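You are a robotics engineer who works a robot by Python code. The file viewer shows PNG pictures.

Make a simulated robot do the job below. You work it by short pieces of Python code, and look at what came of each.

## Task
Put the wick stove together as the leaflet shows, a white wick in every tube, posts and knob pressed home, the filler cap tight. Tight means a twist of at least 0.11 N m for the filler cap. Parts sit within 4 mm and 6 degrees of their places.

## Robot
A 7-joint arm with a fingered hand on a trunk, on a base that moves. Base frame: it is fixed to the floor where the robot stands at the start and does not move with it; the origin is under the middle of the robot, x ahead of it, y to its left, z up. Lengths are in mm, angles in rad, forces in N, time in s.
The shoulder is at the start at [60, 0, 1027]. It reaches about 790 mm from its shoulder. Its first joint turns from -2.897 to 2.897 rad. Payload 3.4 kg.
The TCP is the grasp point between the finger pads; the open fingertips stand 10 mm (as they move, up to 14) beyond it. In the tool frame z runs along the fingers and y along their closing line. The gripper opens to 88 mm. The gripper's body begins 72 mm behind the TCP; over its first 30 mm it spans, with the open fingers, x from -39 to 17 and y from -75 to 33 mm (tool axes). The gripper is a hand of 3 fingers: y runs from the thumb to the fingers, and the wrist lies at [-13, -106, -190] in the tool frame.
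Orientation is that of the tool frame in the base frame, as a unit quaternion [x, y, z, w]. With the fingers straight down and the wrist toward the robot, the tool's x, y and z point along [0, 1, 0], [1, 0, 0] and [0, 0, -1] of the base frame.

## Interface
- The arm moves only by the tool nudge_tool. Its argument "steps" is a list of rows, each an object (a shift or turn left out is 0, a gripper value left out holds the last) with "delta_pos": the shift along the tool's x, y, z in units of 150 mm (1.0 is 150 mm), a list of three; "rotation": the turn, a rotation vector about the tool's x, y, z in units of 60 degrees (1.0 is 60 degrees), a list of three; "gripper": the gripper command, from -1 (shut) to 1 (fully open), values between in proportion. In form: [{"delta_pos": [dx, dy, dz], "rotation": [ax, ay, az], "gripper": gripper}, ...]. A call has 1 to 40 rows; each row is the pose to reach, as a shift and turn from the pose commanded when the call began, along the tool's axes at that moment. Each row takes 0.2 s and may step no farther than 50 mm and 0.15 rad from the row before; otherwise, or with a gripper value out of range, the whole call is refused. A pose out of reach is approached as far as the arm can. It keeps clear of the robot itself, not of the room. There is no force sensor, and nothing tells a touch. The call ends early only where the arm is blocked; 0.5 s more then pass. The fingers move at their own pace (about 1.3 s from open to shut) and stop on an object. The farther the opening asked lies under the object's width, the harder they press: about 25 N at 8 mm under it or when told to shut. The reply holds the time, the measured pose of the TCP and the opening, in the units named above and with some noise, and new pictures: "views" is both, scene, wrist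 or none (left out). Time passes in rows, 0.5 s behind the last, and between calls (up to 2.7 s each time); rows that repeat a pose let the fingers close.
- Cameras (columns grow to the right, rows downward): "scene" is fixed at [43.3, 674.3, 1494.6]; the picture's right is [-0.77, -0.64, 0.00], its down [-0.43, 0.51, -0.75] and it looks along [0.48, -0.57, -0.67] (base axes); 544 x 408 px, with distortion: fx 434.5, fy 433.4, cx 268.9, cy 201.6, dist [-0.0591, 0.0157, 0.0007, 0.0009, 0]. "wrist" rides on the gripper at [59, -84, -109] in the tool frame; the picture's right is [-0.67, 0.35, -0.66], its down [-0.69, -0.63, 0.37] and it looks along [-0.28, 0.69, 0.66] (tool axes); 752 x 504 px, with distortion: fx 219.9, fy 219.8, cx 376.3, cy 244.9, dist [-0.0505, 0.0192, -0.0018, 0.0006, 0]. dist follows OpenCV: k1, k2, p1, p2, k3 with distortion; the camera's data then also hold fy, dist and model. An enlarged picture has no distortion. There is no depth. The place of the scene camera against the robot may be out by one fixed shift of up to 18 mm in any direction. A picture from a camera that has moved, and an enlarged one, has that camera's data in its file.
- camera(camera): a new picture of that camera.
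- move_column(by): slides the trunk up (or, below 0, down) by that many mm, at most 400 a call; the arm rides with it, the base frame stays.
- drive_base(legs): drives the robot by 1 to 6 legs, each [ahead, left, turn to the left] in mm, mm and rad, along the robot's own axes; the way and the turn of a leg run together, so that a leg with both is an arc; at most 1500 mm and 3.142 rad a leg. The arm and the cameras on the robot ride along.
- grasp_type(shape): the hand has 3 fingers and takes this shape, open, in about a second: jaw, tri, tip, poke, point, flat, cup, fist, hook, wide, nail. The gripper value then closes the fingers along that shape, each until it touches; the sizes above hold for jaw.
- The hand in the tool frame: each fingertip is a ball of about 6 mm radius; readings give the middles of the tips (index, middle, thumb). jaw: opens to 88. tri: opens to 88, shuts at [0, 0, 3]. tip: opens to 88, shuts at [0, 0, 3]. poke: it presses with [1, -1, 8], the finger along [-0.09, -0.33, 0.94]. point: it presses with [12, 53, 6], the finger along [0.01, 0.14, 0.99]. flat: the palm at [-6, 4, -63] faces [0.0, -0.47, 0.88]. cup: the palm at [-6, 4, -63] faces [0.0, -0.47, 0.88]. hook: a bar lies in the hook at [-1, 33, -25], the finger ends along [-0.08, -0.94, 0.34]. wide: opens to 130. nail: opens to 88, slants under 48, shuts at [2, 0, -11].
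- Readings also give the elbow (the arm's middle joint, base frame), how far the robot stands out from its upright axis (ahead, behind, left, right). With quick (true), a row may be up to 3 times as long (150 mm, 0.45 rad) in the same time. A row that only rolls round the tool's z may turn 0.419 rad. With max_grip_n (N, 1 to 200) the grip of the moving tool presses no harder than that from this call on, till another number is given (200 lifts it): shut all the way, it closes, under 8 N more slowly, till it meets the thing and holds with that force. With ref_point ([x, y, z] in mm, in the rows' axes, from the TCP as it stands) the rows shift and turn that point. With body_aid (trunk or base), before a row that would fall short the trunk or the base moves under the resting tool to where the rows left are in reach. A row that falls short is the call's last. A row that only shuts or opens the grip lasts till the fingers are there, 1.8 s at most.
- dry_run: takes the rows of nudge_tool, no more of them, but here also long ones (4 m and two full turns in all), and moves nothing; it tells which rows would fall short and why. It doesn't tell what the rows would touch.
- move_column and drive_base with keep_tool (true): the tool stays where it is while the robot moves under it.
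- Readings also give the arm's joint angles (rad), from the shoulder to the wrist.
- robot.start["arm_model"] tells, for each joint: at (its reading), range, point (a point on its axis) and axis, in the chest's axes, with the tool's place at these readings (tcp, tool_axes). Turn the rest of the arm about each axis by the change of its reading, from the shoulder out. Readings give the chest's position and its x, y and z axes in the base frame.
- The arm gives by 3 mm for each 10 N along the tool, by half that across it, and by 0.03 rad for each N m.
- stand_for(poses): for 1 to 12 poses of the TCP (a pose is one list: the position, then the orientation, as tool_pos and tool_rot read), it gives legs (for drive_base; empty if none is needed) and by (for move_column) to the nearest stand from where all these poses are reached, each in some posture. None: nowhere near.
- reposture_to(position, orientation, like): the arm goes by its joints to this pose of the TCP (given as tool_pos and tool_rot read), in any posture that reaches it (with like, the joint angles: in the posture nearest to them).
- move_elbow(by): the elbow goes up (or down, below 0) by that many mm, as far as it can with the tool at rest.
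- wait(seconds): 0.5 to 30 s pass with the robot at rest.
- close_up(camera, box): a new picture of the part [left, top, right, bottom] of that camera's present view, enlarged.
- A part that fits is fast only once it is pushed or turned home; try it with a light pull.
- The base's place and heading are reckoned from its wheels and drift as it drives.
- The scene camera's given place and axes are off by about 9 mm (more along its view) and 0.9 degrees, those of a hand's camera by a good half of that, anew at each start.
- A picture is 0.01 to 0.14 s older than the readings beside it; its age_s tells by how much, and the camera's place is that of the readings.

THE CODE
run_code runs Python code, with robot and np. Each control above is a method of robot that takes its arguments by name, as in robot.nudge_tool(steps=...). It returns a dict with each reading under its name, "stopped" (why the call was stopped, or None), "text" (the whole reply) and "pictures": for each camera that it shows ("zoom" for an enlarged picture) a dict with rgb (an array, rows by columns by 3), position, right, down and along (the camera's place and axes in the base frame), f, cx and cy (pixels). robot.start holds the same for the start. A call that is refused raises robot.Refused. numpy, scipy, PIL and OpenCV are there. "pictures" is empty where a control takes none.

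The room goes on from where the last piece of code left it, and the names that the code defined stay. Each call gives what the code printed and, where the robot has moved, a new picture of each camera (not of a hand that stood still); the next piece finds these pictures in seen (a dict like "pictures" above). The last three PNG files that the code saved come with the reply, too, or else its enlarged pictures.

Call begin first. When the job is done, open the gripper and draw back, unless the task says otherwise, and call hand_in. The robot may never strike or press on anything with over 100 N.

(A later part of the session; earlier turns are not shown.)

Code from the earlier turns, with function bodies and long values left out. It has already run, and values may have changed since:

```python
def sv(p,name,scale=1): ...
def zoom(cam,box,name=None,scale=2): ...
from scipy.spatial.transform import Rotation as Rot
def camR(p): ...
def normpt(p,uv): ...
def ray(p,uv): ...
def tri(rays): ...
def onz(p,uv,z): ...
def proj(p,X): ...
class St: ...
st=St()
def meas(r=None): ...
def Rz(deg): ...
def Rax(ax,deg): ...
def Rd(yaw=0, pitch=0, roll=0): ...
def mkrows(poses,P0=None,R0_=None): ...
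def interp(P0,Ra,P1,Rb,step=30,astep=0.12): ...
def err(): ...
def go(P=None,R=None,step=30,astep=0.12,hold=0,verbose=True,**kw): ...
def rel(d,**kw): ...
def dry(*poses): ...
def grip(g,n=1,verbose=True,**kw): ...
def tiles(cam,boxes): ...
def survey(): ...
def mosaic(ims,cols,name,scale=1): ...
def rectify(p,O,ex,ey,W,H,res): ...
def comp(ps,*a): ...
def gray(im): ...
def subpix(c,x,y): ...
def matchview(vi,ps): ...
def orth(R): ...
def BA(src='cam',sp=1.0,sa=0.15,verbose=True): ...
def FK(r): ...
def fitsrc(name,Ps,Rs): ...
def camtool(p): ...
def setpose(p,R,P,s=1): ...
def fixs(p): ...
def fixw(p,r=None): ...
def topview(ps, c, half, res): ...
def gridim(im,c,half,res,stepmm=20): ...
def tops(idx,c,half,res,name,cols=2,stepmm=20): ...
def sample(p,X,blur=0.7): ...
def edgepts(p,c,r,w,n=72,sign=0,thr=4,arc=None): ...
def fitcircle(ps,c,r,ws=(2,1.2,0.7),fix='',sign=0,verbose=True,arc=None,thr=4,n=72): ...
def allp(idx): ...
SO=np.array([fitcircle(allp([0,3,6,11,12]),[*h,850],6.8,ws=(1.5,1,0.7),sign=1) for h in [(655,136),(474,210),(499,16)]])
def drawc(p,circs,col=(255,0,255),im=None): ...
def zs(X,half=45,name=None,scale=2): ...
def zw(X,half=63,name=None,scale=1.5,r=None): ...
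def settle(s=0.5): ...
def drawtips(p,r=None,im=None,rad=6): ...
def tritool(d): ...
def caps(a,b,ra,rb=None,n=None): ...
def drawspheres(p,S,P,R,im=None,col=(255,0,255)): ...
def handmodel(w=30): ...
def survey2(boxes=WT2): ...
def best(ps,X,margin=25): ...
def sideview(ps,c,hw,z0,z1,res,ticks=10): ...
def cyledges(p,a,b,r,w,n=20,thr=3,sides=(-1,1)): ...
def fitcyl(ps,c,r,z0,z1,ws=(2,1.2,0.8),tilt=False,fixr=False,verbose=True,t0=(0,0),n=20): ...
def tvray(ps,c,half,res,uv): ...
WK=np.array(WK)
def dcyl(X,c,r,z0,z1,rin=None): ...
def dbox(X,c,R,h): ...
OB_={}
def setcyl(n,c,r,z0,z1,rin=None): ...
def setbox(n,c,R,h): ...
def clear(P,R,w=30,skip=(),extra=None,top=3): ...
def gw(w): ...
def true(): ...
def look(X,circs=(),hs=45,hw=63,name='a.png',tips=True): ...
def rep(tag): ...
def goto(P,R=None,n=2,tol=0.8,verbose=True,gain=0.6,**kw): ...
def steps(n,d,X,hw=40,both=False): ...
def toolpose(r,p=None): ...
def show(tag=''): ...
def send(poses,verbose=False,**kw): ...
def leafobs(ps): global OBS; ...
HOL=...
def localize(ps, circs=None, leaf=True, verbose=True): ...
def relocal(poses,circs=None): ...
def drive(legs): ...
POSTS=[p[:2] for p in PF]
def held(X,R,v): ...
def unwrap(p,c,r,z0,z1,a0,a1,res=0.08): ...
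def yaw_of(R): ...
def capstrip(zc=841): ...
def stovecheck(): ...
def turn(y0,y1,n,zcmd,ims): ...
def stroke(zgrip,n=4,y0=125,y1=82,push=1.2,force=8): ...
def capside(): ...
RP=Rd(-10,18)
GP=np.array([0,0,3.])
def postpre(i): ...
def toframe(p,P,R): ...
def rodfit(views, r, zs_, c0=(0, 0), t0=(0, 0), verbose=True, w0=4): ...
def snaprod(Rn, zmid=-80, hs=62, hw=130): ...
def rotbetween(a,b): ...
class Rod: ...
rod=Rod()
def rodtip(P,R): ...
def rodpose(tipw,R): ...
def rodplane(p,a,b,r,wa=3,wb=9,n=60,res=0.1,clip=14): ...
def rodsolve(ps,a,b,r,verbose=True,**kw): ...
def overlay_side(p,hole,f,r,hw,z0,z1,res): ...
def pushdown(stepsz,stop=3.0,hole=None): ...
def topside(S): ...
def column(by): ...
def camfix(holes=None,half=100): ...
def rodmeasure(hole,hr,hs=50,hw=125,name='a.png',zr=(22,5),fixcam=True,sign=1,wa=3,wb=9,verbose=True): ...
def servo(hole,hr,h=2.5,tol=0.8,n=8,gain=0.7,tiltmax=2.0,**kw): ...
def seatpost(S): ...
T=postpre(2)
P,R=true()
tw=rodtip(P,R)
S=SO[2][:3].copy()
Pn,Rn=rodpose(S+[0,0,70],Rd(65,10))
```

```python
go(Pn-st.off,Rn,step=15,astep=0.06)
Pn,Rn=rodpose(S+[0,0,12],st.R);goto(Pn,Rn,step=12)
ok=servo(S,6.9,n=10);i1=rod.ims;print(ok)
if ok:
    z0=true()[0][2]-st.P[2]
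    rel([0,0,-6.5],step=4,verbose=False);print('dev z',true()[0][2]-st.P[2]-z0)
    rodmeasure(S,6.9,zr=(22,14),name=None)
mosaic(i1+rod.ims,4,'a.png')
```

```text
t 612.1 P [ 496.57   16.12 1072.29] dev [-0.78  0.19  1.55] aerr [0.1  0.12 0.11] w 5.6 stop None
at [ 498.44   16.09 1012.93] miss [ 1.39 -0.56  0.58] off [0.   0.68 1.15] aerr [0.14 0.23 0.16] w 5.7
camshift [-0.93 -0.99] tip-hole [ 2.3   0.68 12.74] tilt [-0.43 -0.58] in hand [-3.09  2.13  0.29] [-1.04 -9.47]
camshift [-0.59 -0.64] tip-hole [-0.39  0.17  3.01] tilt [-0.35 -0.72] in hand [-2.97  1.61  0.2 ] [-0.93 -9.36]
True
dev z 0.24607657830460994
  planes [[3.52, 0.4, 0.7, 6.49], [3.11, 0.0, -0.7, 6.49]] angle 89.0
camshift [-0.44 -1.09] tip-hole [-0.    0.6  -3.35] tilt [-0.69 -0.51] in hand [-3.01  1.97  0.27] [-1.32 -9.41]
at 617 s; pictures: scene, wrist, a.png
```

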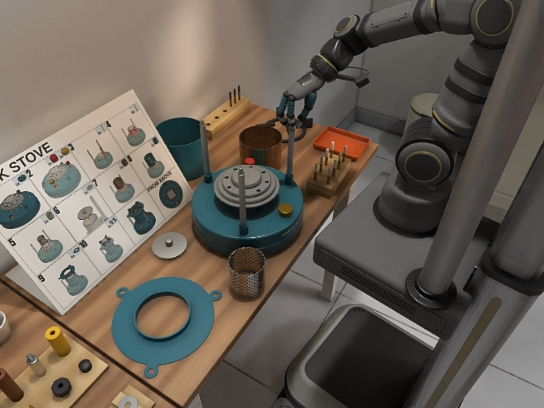

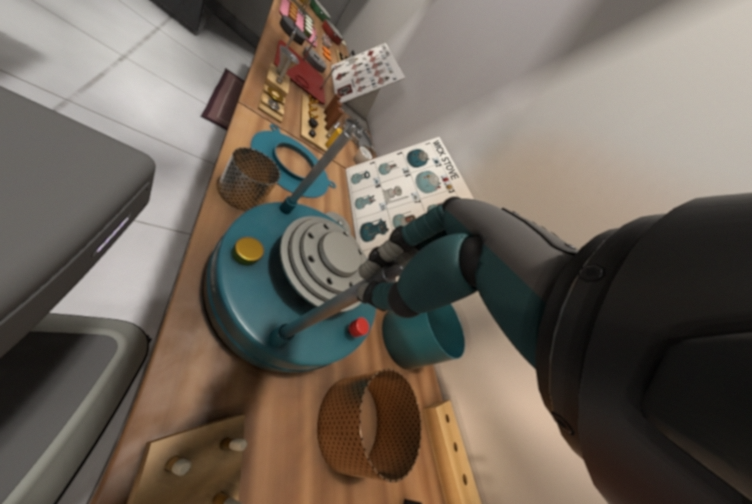

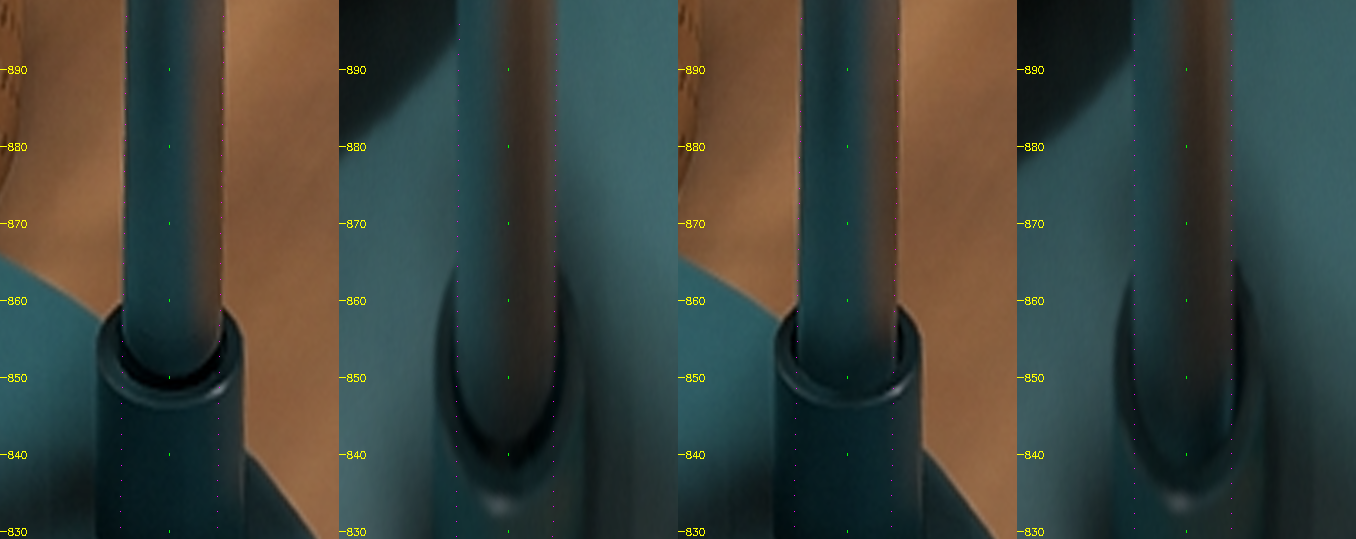

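```python
rel([1.2,0.8,0],verbose=False)
ims=[]
hit=pushdown([5,5,3,2,2,2,2,2,2,2],stop=3.0);ims.append(topside(S))
assert hit and rodtip(*true())[2]<835
for i in range(3):
    if true()[0][2]-st.P[2]-st.off[2]>6.3: break
    pushdown([1.7],stop=20)
ims.append(topside(S))
dz=true()[0][2]-st.P[2]-st.off[2];rel([0,0,dz],step=4);ims.append(topside(S))
grip(gw(24),verbose=False)
goto(held([*S[:2],974],st.R,GP))
grip(-1,max_grip_n=4);settle()
for i in range(3):
    rel([0,0,2.0],verbose=False);P,R=true();print(P,P-st.P,st.r['width'])
ims.append(topside(S))
grip(gw(28),verbose=False);rel([0,0,65],step=10)
ims.append(topside(S));mosaic(ims,5,'a.png')
a=zs([*S[:2],930],62);b=zw([*S[:2],930],125)
f,d=rodsolve([a,b],[*S[:2],985],[*S[:2],865],6.3,wa=4,wb=3);print(f(985)-S,f(865)-S,np.degrees(d[:2]))
setcyl('P2',SO[2],6.4,830,1005)
```

```text
tip [501.53  18.64 845.71] dev [-1.06  1.14  2.53] w 7.6
tip [502.83  19.03 840.08] dev [0.06 1.55 1.89] w 7.5
tip [501.94  19.68 836.75] dev [-0.65  2.2   1.57] w 7.5
tip [501.89  18.99 835.35] dev [-0.64  1.51  2.17] w 7.5
tip [502.01  19.73 832.96] dev [-0.45  2.23  1.79] w 7.5
tip [502.69  18.71 832.06] dev [-0.21  1.2   2.86] w 7.1
tip [502.2   19.1  830.36] dev [-0.64  1.62  3.17] w 7.0
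tip [502.24  18.85 830.54] dev [-0.69  1.27  5.35] w 7.1
tip [502.35  19.43 829.69] dev [-1.15  1.51  6.16] w 7.2
tip [501.87  19.41 827.97] dev [-1.87  1.55  6.14] w 7.3
tip [501.83  18.92 826.88] dev [-1.72  0.88  6.75] w 7.3
 t 626.0 P [496.35  16.45 974.22] dev [-0.91  0.82  2.19] aerr [ 0.21 -0.06  0.1 ] w 6.7 stop None
at [500.24  16.26 976.81] miss [ 0.55 -0.04 -0.14] off [0.53 0.62 1.13] aerr [0.15 0.03 0.19] w 23.5
 t 629.8 P [499.8   17.18 976.26] dev [0.63 1.47 0.56] aerr [ 0.17 -0.01  0.19] w 8.7 stop None
[499.72  17.1  977.5 ] [ 0.56  1.39 -0.2 ] 7.1
[500.27  16.95 979.16] [ 1.1   1.25 -0.53] 6.5
[499.92  16.73 980.81] [ 0.75  1.02 -0.89] 6.7
 t 635.3 P [ 499.94   16.55 1049.09] dev [0.77 0.85 2.39] aerr [ 0.09 -0.03  0.11] w 25.7 stop None
  planes [[3.4, 0.0, 0.1, 6.49], [2.93, 0.0, 0.3, 6.49]] angle 89.0
[  0.   0. 131.] [-0.09  0.3  11.  ] [ 0.04 -0.15]
at 635 s; pictures: scene, wrist, a.png
```

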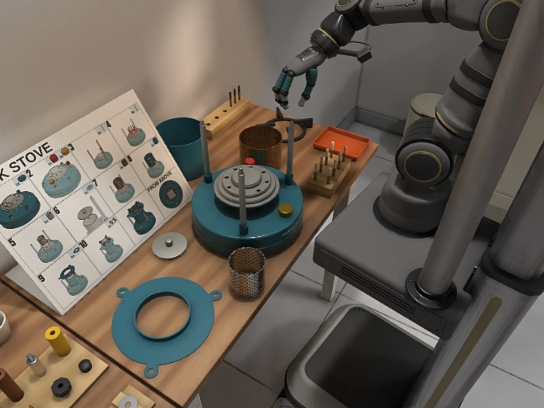

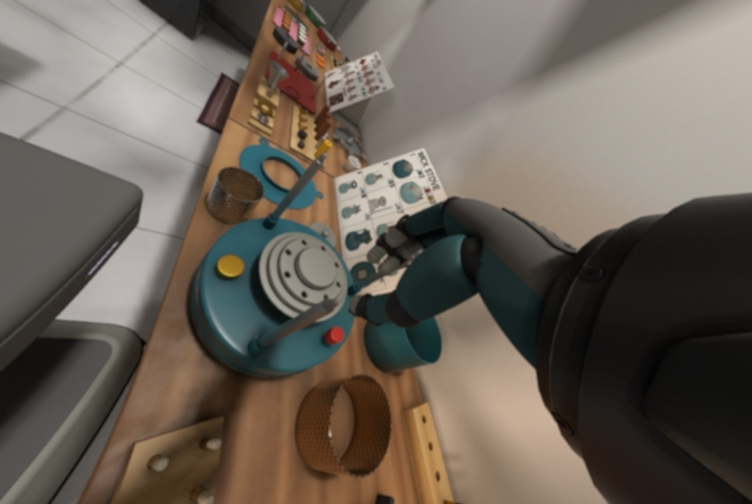

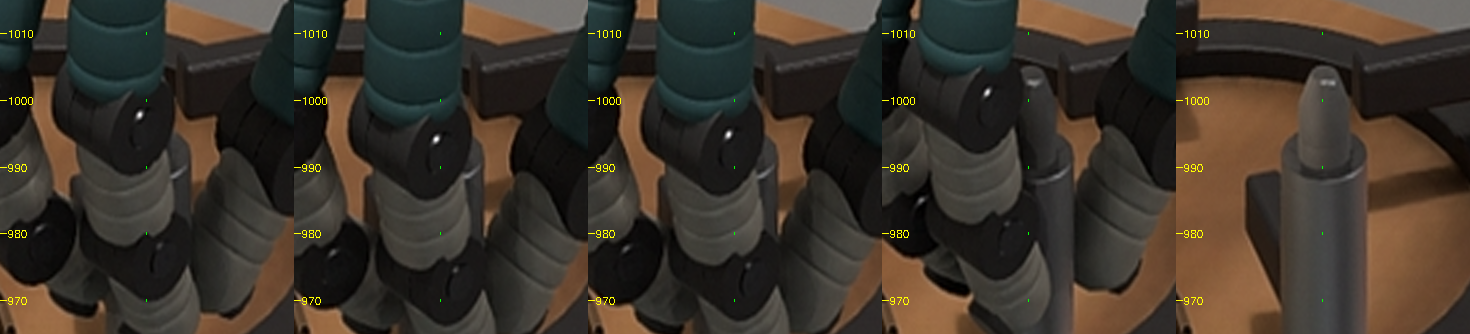

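```python
grip(1,verbose=False)
go([640,30,1090],Rd(20),verbose=False)
drive([[-120,30,0]])
relocal([([540,60,1050],Rd(0)),([560,30,1045],Rd(35)),([590,80,1045],Rd(-10))])
for k in range(8):
    print(k,HOL[k][:2],[(y,min(clear([*HOL[k][:2],z],Rd(y),18,skip=('boss','burner3','burner2','burner'),top=1)[0][0] for z in (905,925,945,965))) for y in range(-15,121,15)])
for k in range(8):
    print('pick',k,[(y,clear([*WK[k][:2],838],Rd(y),18,skip=('w%d'%k,),top=1)[0]) for y in (0,15,30,45,60)])
```

```text
None [42.1, 1.4, 0.0]
after drive t 640.9 P [ 523.51   62.96 1090.15] dev [2.26 2.6  0.31] aerr [ 0.33 -0.15 -0.2 ] w 85.8 stop None
view 31
loc [-0.82  0.34 -0.43 -0.03  0.04 -0.  ] nleaf 63 nedge 254 med 0.31
view 32
loc [-1.67  0.67  0.78 -0.   -0.    0.02] nleaf 84 nedge 240 med 0.33
view 33
loc [-1.24  0.58 -0.15 -0.03 -0.03  0.04] nleaf 51 nedge 184 med 0.31
dth [-0.    0.02  0.04] res [[ 0.43 -0.18 -0.5 ]
 [-0.44  0.15  0.72]
 [ 0.01  0.03 -0.21]]
relocal t 648.0 P [ 590.3    82.47 1046.05] dev [1.54 1.9  0.98] aerr [ 0.23 -0.09  0.18] w 85.8 stop None
0 [581.88 143.46] [(-15, 18.5), (0, 3.6), (15, 11.2), (30, 22.1), (45, 31.7), (60, 36.2), (75, 30.4), (90, 18.6), (105, 23.9), (120, 11.0)]
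1 [586.61 108.57] [(-15, 21.0), (0, 21.6), (15, 19.6), (30, 14.7), (45, 16.1), (60, 22.9), (75, 4.8), (90, 8.2), (105, 30.3), (120, 34.7)]
2 [565.28  80.56] [(-15, 25.3), (0, 11.2), (15, 1.0), (30, -1.2), (45, 1.8), (60, 10.4), (75, 6.1), (90, 11.3), (105, 29.1), (120, 45.7)]
3 [530.39  75.83] [(-15, 28.3), (0, 17.2), (15, 6.0), (30, -2.5), (45, -6.6), (60, -8.5), (75, -4.7), (90, 5.2), (105, 18.6), (120, 30.7)]
4 [502.38  97.16] [(-15, 30.4), (0, 45.4), (15, 32.6), (30, 17.9), (45, 4.2), (60, -4.9), (75, -9.8), (90, -7.4), (105, 2.8), (120, 12.7)]
5 [497.65 132.04] [(-15, 28.3), (0, 46.7), (15, 55.9), (30, 45.6), (45, 32.4), (60, 22.4), (75, 17.0), (90, 19.4), (105, 18.6), (120, 2.3)]
6 [518.98 160.06] [(-15, 9.0), (0, 22.1), (15, 33.4), (30, 40.0), (45, 42.2), (60, 38.8), (75, 32.1), (90, 25.7), (105, 20.1), (120, 14.5)]
7 [553.86 164.79] [(-15, 9.0), (0, 6.8), (15, 9.7), (30, 26.3), (45, 47.9), (60, 44.1), (75, 47.6), (90, 32.7), (105, 24.2), (120, 20.1)]
pick 0 [(0, (2.9, 'w4')), (15, (2.1, 'w4')), (30, (4.8, 'w4')), (45, (9.7, 'w4')), (60, (11.9, 'w1'))]
pick 1 [(0, (2.8, 'w5')), (15, (2.0, 'w5')), (30, (4.7, 'w5')), (45, (9.6, 'w5')), (60, (6.3, 'w0'))]
pick 2 [(0, (2.8, 'w6')), (15, (1.8, 'w6')), (30, (4.5, 'w6')), (45, (9.3, 'w6')), (60, (6.3, 'w1'))]
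pick 3 [(0, (2.9, 'w7')), (15, (2.0, 'w7')), (30, (4.7, 'w7')), (45, (9.6, 'w7')), (60, (6.6, 'w2'))]
pick 4 [(0, (2.3, 'w0')), (15, (-1.9, 'w0')), (30, (-3.0, 'w0')), (45, (2.6, 'w0')), (60, (9.8, 'w0'))]
pick 5 [(0, (2.2, 'w1')), (15, (-2.0, 'w1')), (30, (-3.1, 'w1')), (45, (2.5, 'w1')), (60, (6.4, 'w4'))]
pick 6 [(0, (2.0, 'w2')), (15, (-2.0, 'w2')), (30, (-3.4, 'w2')), (45, (2.2, 'w2')), (60, (6.6, 'w5'))]
pick 7 [(0, (2.2, 'w3')), (15, (-1.9, 'w3')), (30, (-3.2, 'w3')), (45, (2.4, 'w3')), (60, (6.4, 'w6'))]
at 648 s; pictures: scene, wrist, 1293_zoom.png, 1294_zoom.png, 1295_zoom.png
```

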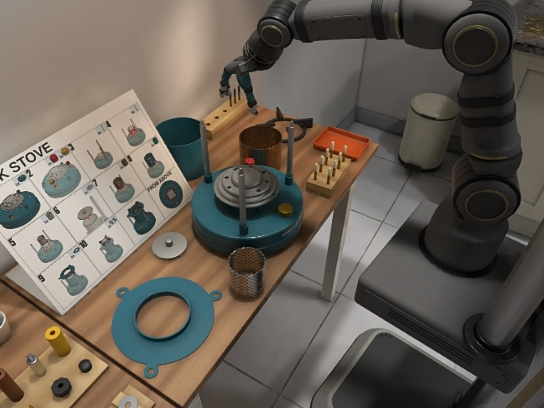

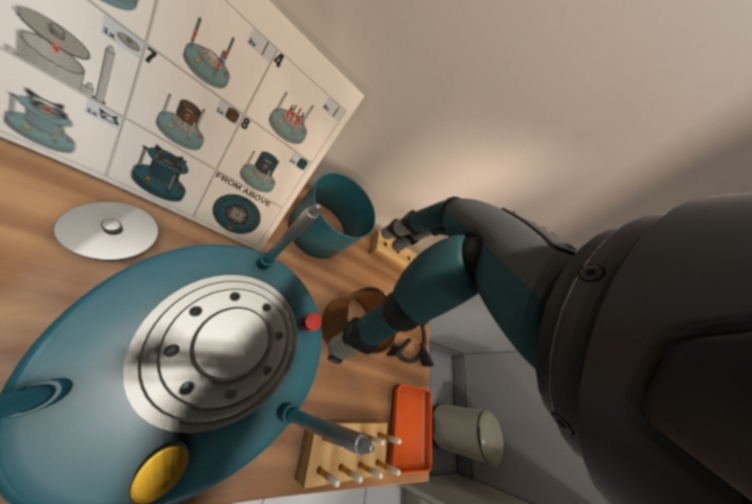

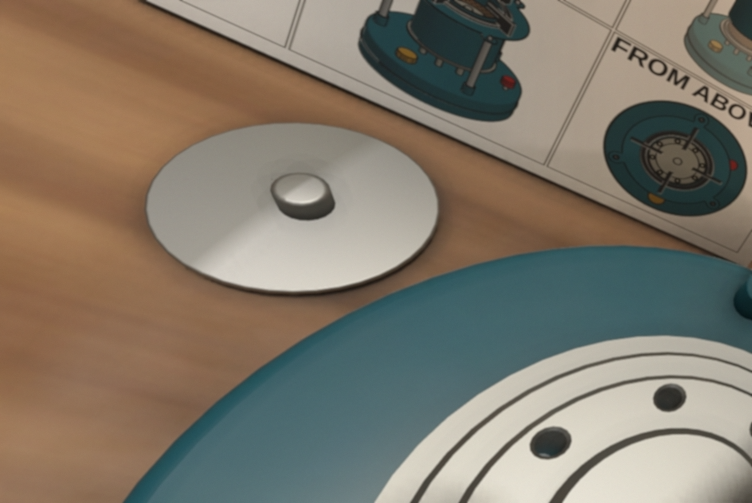

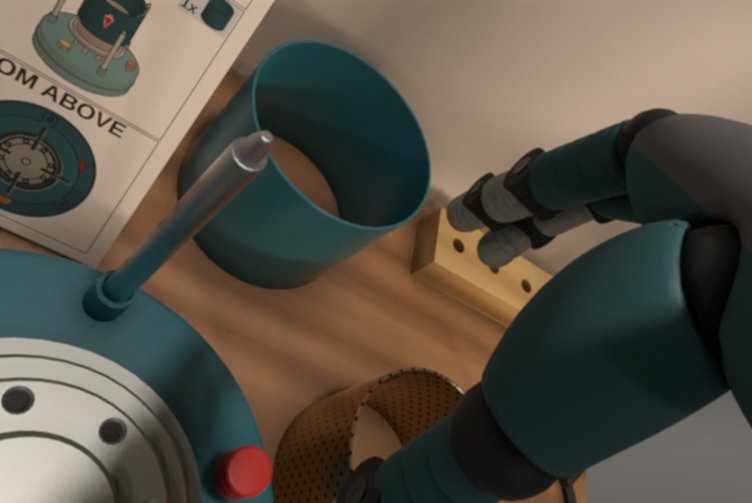

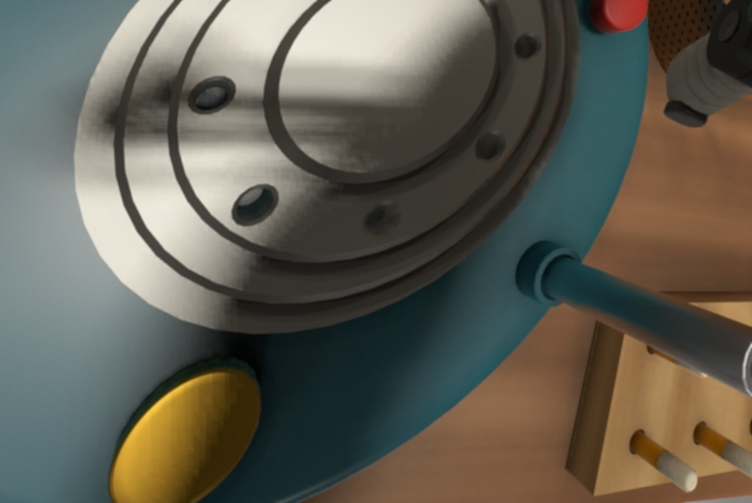

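```python
st.off=np.array([1.3,1.5,0.5])
def bestyaw(k):
    c=[(min(clear([*WK[k][:2],839.5],Rd(y),18,skip=('w%d'%k,),top=1)[0][0],20)-abs(y-45)*0.03,y) for y in range(20,76,5)]
    return max(c)
print([(k,bestyaw(k)) for k in range(8)])
def pickwick(k,force=4):
    c,y=bestyaw(k);R=Rd(y);T=np.array([*WK[k][:2],839.5])-R@np.array([0,-0.8,0]);print('pick',k,'yaw',y,'clear',c)
    if st.P[2]<1085: rel([0,0,1090-st.P[2]],verbose=False)
    t=dry(([T[0]+10,T[1]-10,1090],R),(T,R));assert t.startswith('every'),t
    send([(p,r_,gw(18)) for p,r_ in interp(st.P,st.R,np.array([T[0]+10,T[1]-10,1090]),R,35,0.12)])
    go(T+[0,0,45]-st.off,R,verbose=False)
    goto(T+[0,0,18],step=14,verbose=False)
    goto(T,step=6,tol=0.6)
    grip(-1,max_grip_n=force,verbose=False);settle();print(st.r['fingertips'],st.r['width'])
    return T
T=pickwick(0)
a,b=look([*WK[0][:2],825],[[*WK[0][:2],844,3.5],[*WK[0][:2],810,3.5]])
```

```text
[(0, (13.6, 55)), (1, (10.1, 45)), (2, (10.049999999999999, 50)), (3, (10.25, 50)), (4, (10.0, 65)), (5, (7.1000000000000005, 55)), (6, (6.8, 55)), (7, (7.0, 55))]
pick 0 yaw 55 clear 13.6
at [484.11 -73.62 839.88] miss [ 0.74 -0.01  0.38] off [3.25 3.64 0.4 ] aerr [ 0.47 -0.21 -0.03] w 18.3
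[[6.6, -2.6, 1.8], [-8.6, 1.0, 3.6], [0.8, -5.2, 2.1]] 0.1
at 661 s; pictures: scene, wrist, a.png
```

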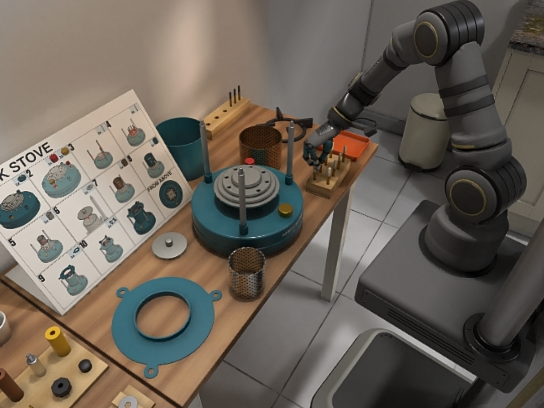

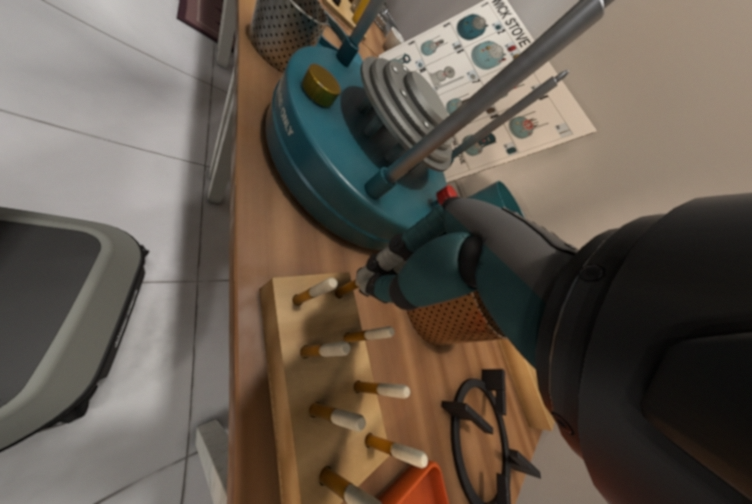

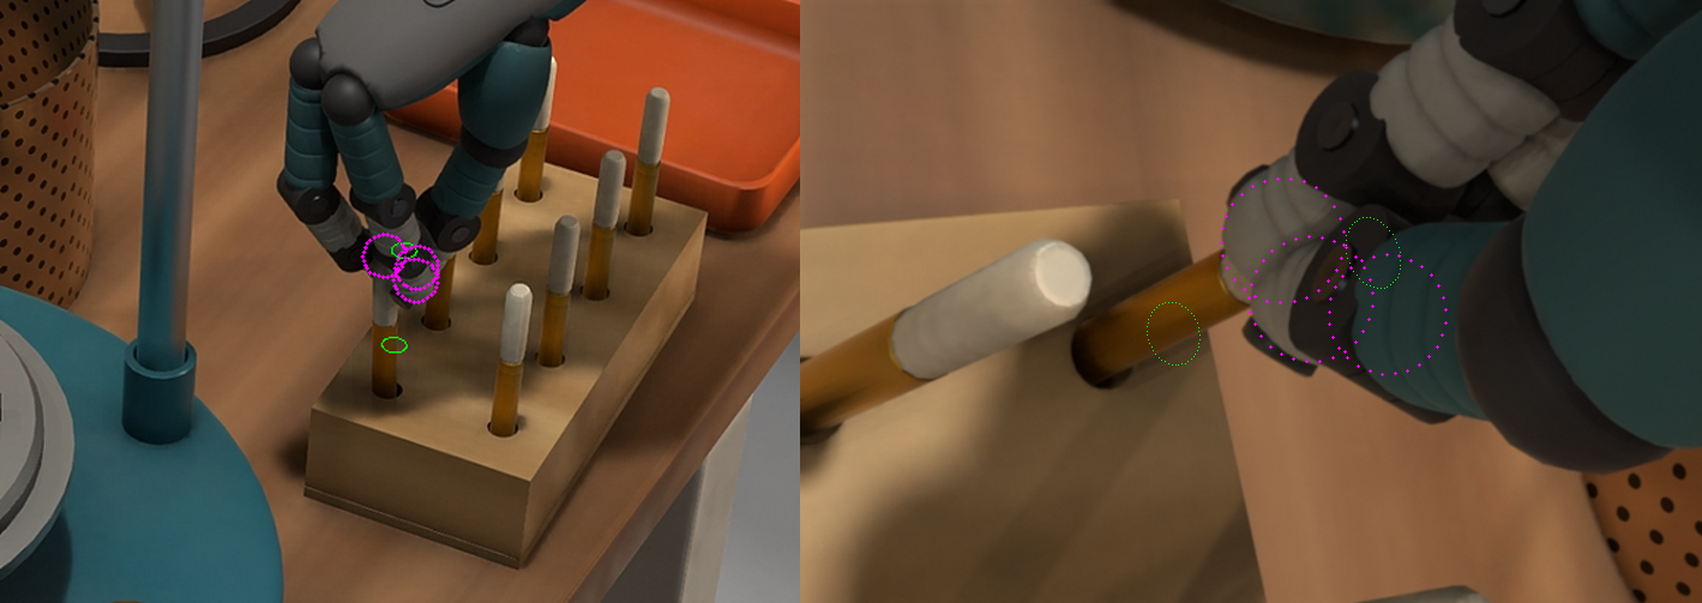

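```python
grip(gw(20),verbose=False);settle();print(st.r['fingertips'])
rel([0,0,40],step=8);settle()
a,b=look([*WK[0][:2],815],[[*WK[k][:2],z,r_] for k in range(8) for z,r_ in ((843.7,2.7),(795,4.2))],hw=100)
```

```text
[[7.6, 16.1, 3.1], [-8.6, 16.1, 3.1], [0.1, -17.3, 2.0]]
 t 663.6 P [484.27 -75.38 879.73] dev [4.04 2.55 0.08] aerr [ 0.48 -0.19 -0.01] w 21.7 stop None
at 664 s; pictures: scene, wrist, a.png
```

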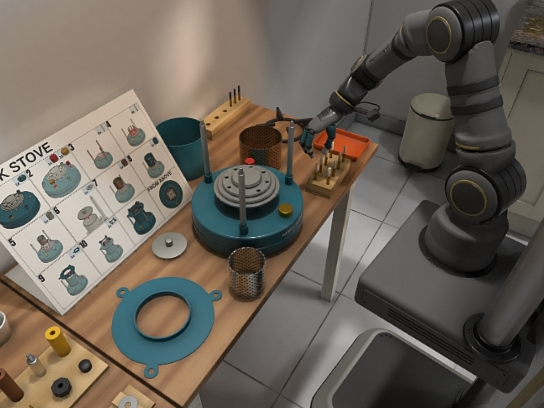

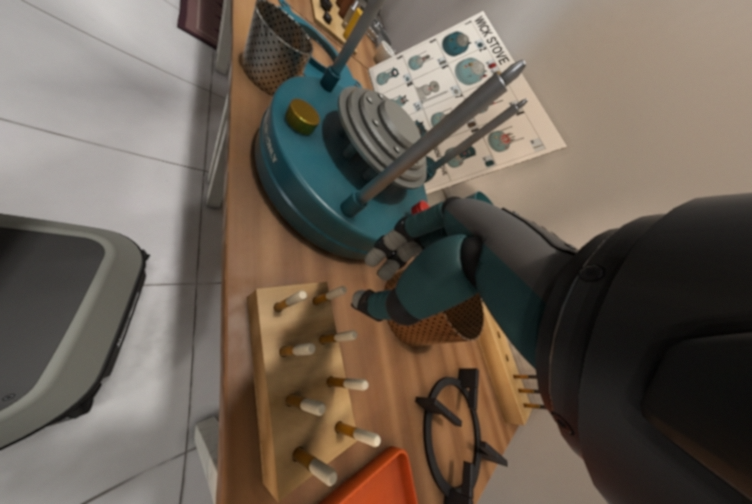

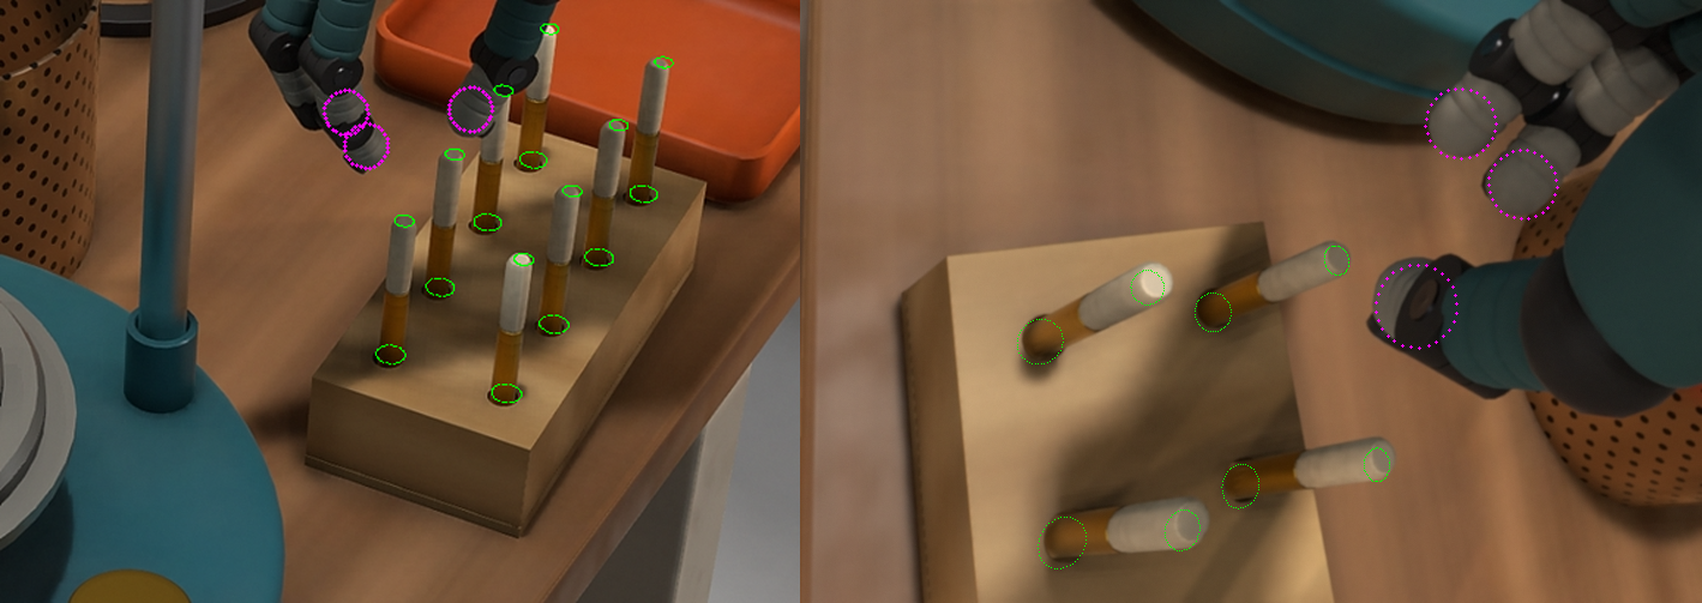

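```python
rel([0,0,50],verbose=False)
st.r=robot.grasp_type(shape='tip');st.g=1;settle()
grip(gw(18));settle();print(st.r['fingertips'])
def wickpos(k,verbose=True):
    a=zs([*WK[k][:2],820]);b=zw([*WK[k][:2],820],63)
    f,d=rodsolve([a,b],[*WK[k][:2],838],[*WK[k][:2],800],3.5,wa=2.5,wb=2.5,verbose=verbose,n=40)
    if verbose: print('wick',k,f(836)[:2]-WK[k][:2],np.degrees(d[:2]))
    return f(836),a,b,f
R=Rd(55);goto(np.array([*WK[0][:2],865]),R,step=15)
X,a,b,f=wickpos(0)
T=np.array([X[0],X[1],839.5])
goto(T,step=6,tol=0.6);settle();print(st.r['fingertips'])
a,b=look([*WK[0][:2],830],[[*X[:2],844,3.5],[*X[:2],810,3.5]],name='b.png')
grip(-1,max_grip_n=4,verbose=False);settle();print(st.r['fingertips'],st.r['width'])
a,b=look([*WK[0][:2],830],[[*X[:2],844,3.5],[*X[:2],810,3.5]])
```

```text
t 668.4 P [483.21 -75.94 929.83] dev [2.98 1.99 0.17] aerr [ 0.5  -0.18 -0.12] w 16.5 stop None
[[-0.7, 14.4, 4.4], [-6.8, -3.5, -40.4], [0.0, -15.3, 2.6]]
at [482.65 -74.14 865.1 ] miss [-0.26  0.12  0.1 ] off [3.12 3.7  0.45] aerr [ 0.53 -0.13 -0.07] w 16.5
  planes [[3.23, -0.2, 0.2, 3.5], [3.41, 0.7, 0.8, 3.6]] angle 81.0
wick 0 [-0.53  0.55] [-0.49 -0.36]
at [482.34 -74.09 839.5 ] miss [-0.03 -0.37  0.  ] off [3.24 3.32 0.05] aerr [ 0.46 -0.21 -0.08] w 16.5
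[[-0.7, 14.4, 4.4], [-6.8, -3.5, -40.4], [0.0, -15.3, 2.6]]
[[1.3, 7.7, 4.0], [-7.9, -2.7, -45.7], [-0.2, -6.6, 2.8]] 0.0
at 675 s; pictures: scene, wrist, b.png, a.png
```

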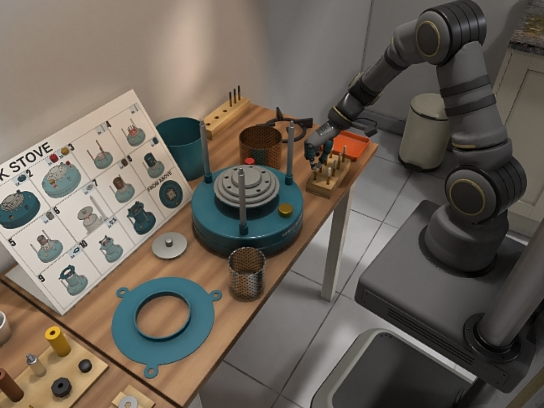

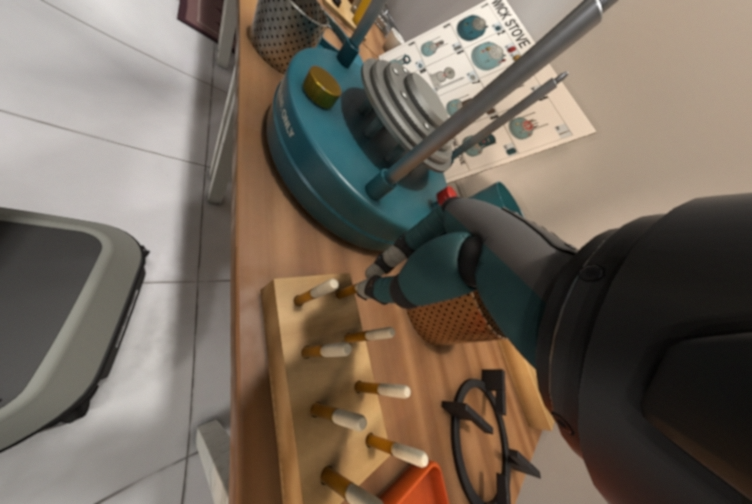

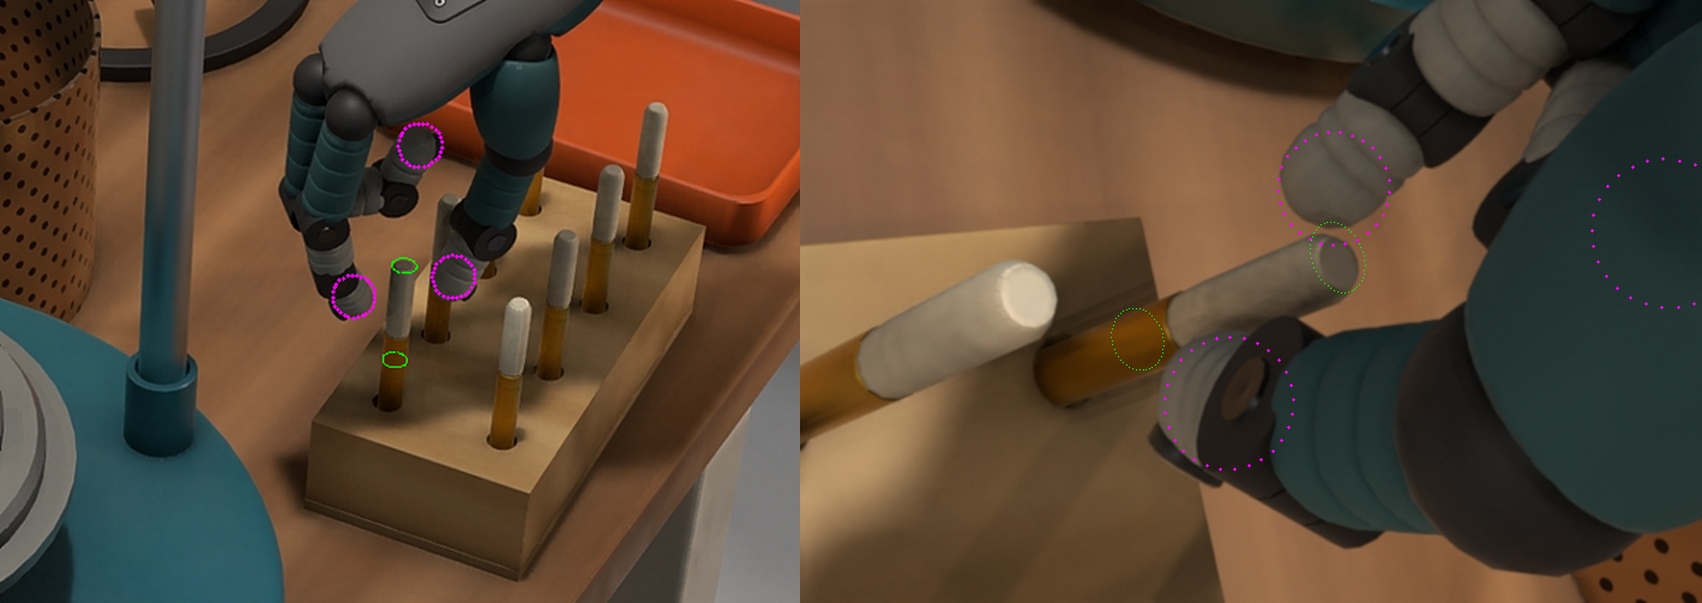

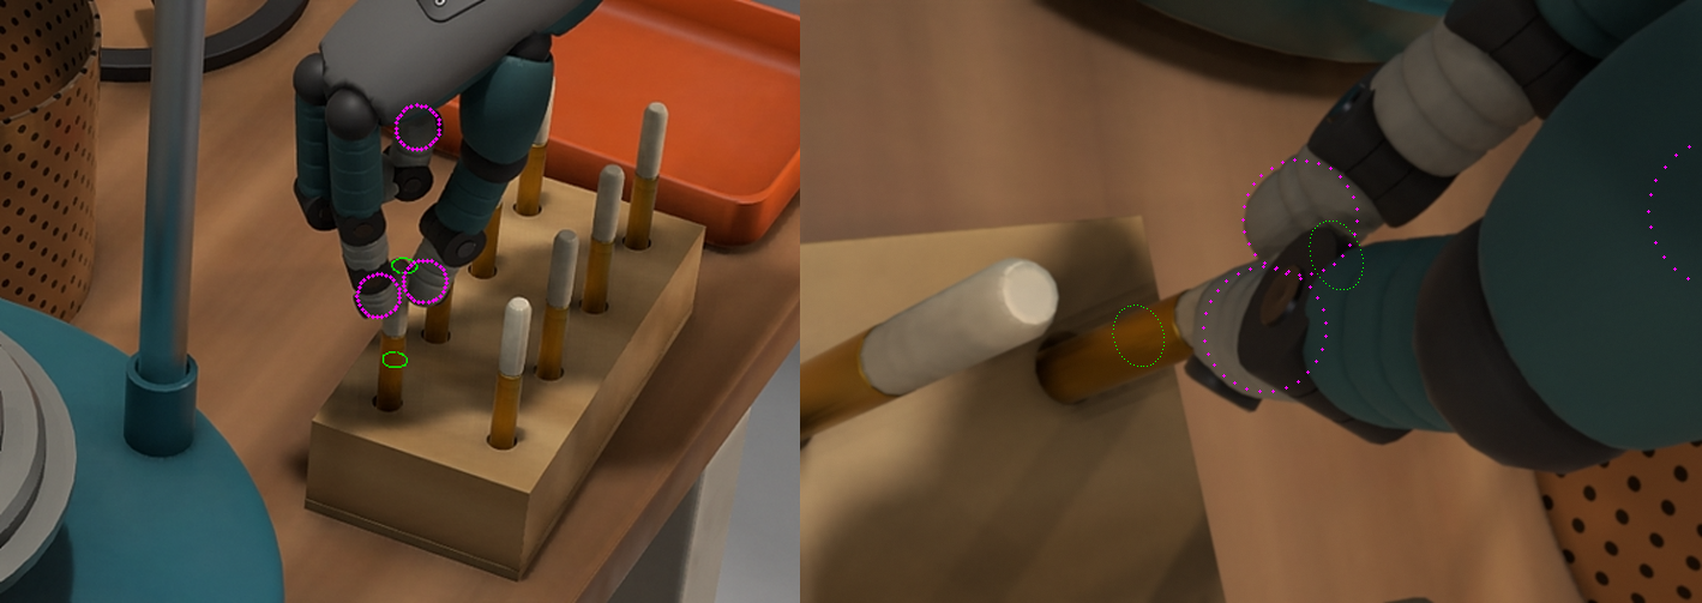

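```python
rel([0,0,15],step=4);settle()
a,b=look([*X[:2],830],[[*X[:2],859,3.5]],name='b.png')
rel([0,0,30],step=5);settle();print(st.r['fingertips'])
a,b=look([*X[:2],845],[[*X[:2],889,3.5],[*X[:2],810,3.5]],hw=80)
```

```text
t 675.9 P [482.87 -73.72 854.03] dev [ 3.88  3.32 -0.82] aerr [ 0.46 -0.18 -0.05] w 0.0 stop None
 t 678.3 P [481.57 -73.22 884.62] dev [ 2.58  3.81 -0.23] aerr [ 0.44 -0.25 -0.11] w 0.0 stop None
[[1.4, 4.2, 4.0], [-7.9, -2.7, -45.7], [-0.1, -3.6, 1.9]]
at 679 s; pictures: scene, wrist, b.png, a.png
```

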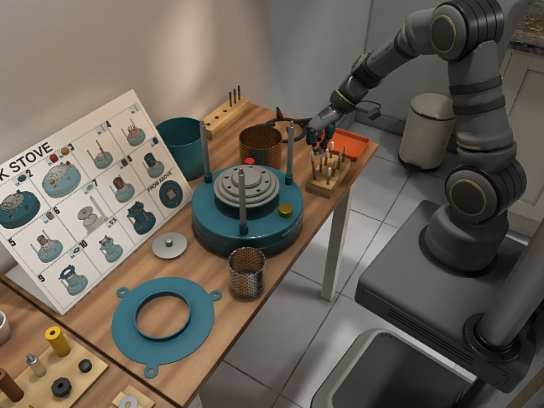

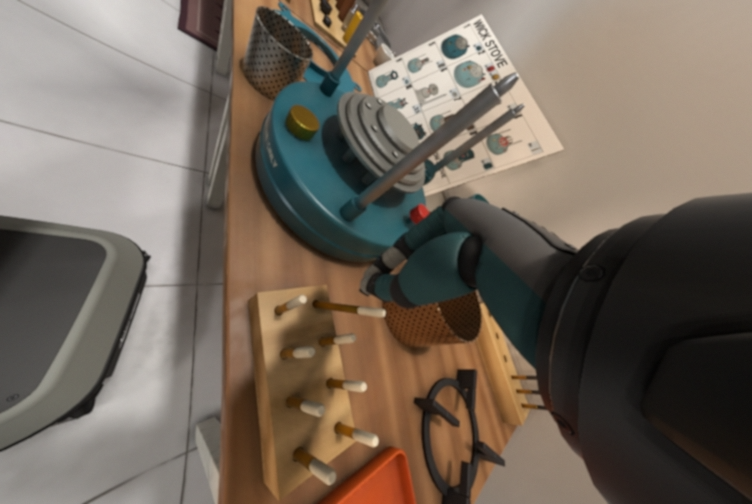

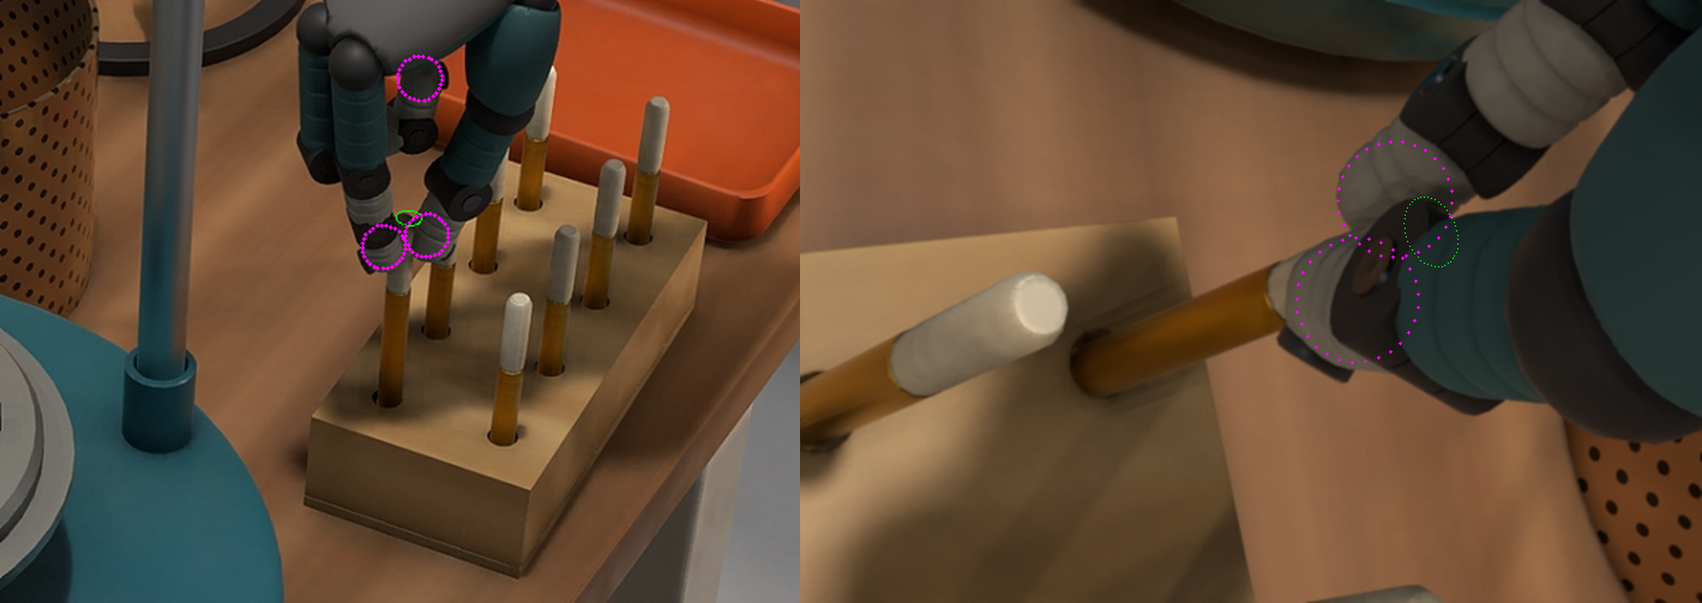

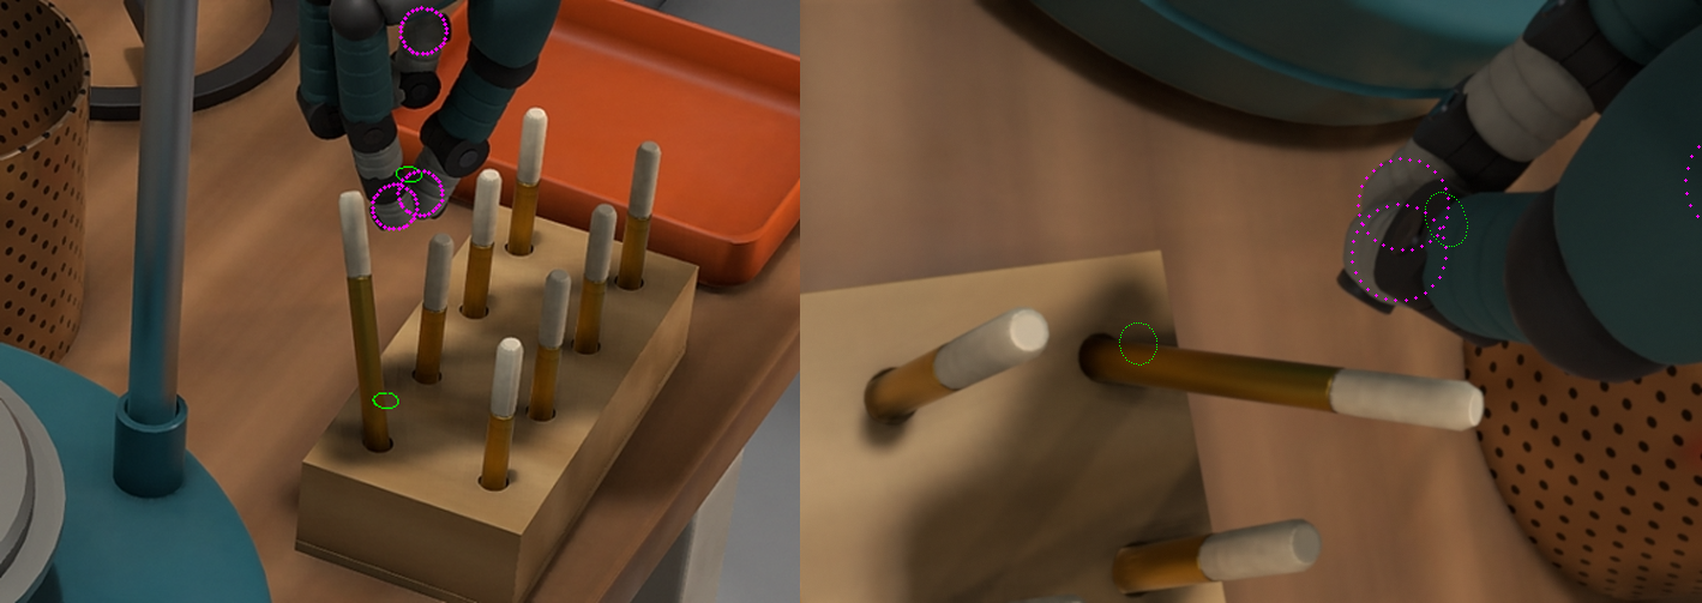

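```python
rel([0,0,25],step=8);settle()
a=zs([*X[:2],835]);b=zw([*X[:2],835],80)
sv(a,'b.png',2);sv(b,'a.png',1.5)
```

```text
t 680.1 P [483.6  -73.31 909.03] dev [ 4.62  3.73 -0.83] aerr [ 0.47 -0.2  -0.06] w 0.0 stop None
at 681 s; pictures: scene, wrist, b.png, a.png
```

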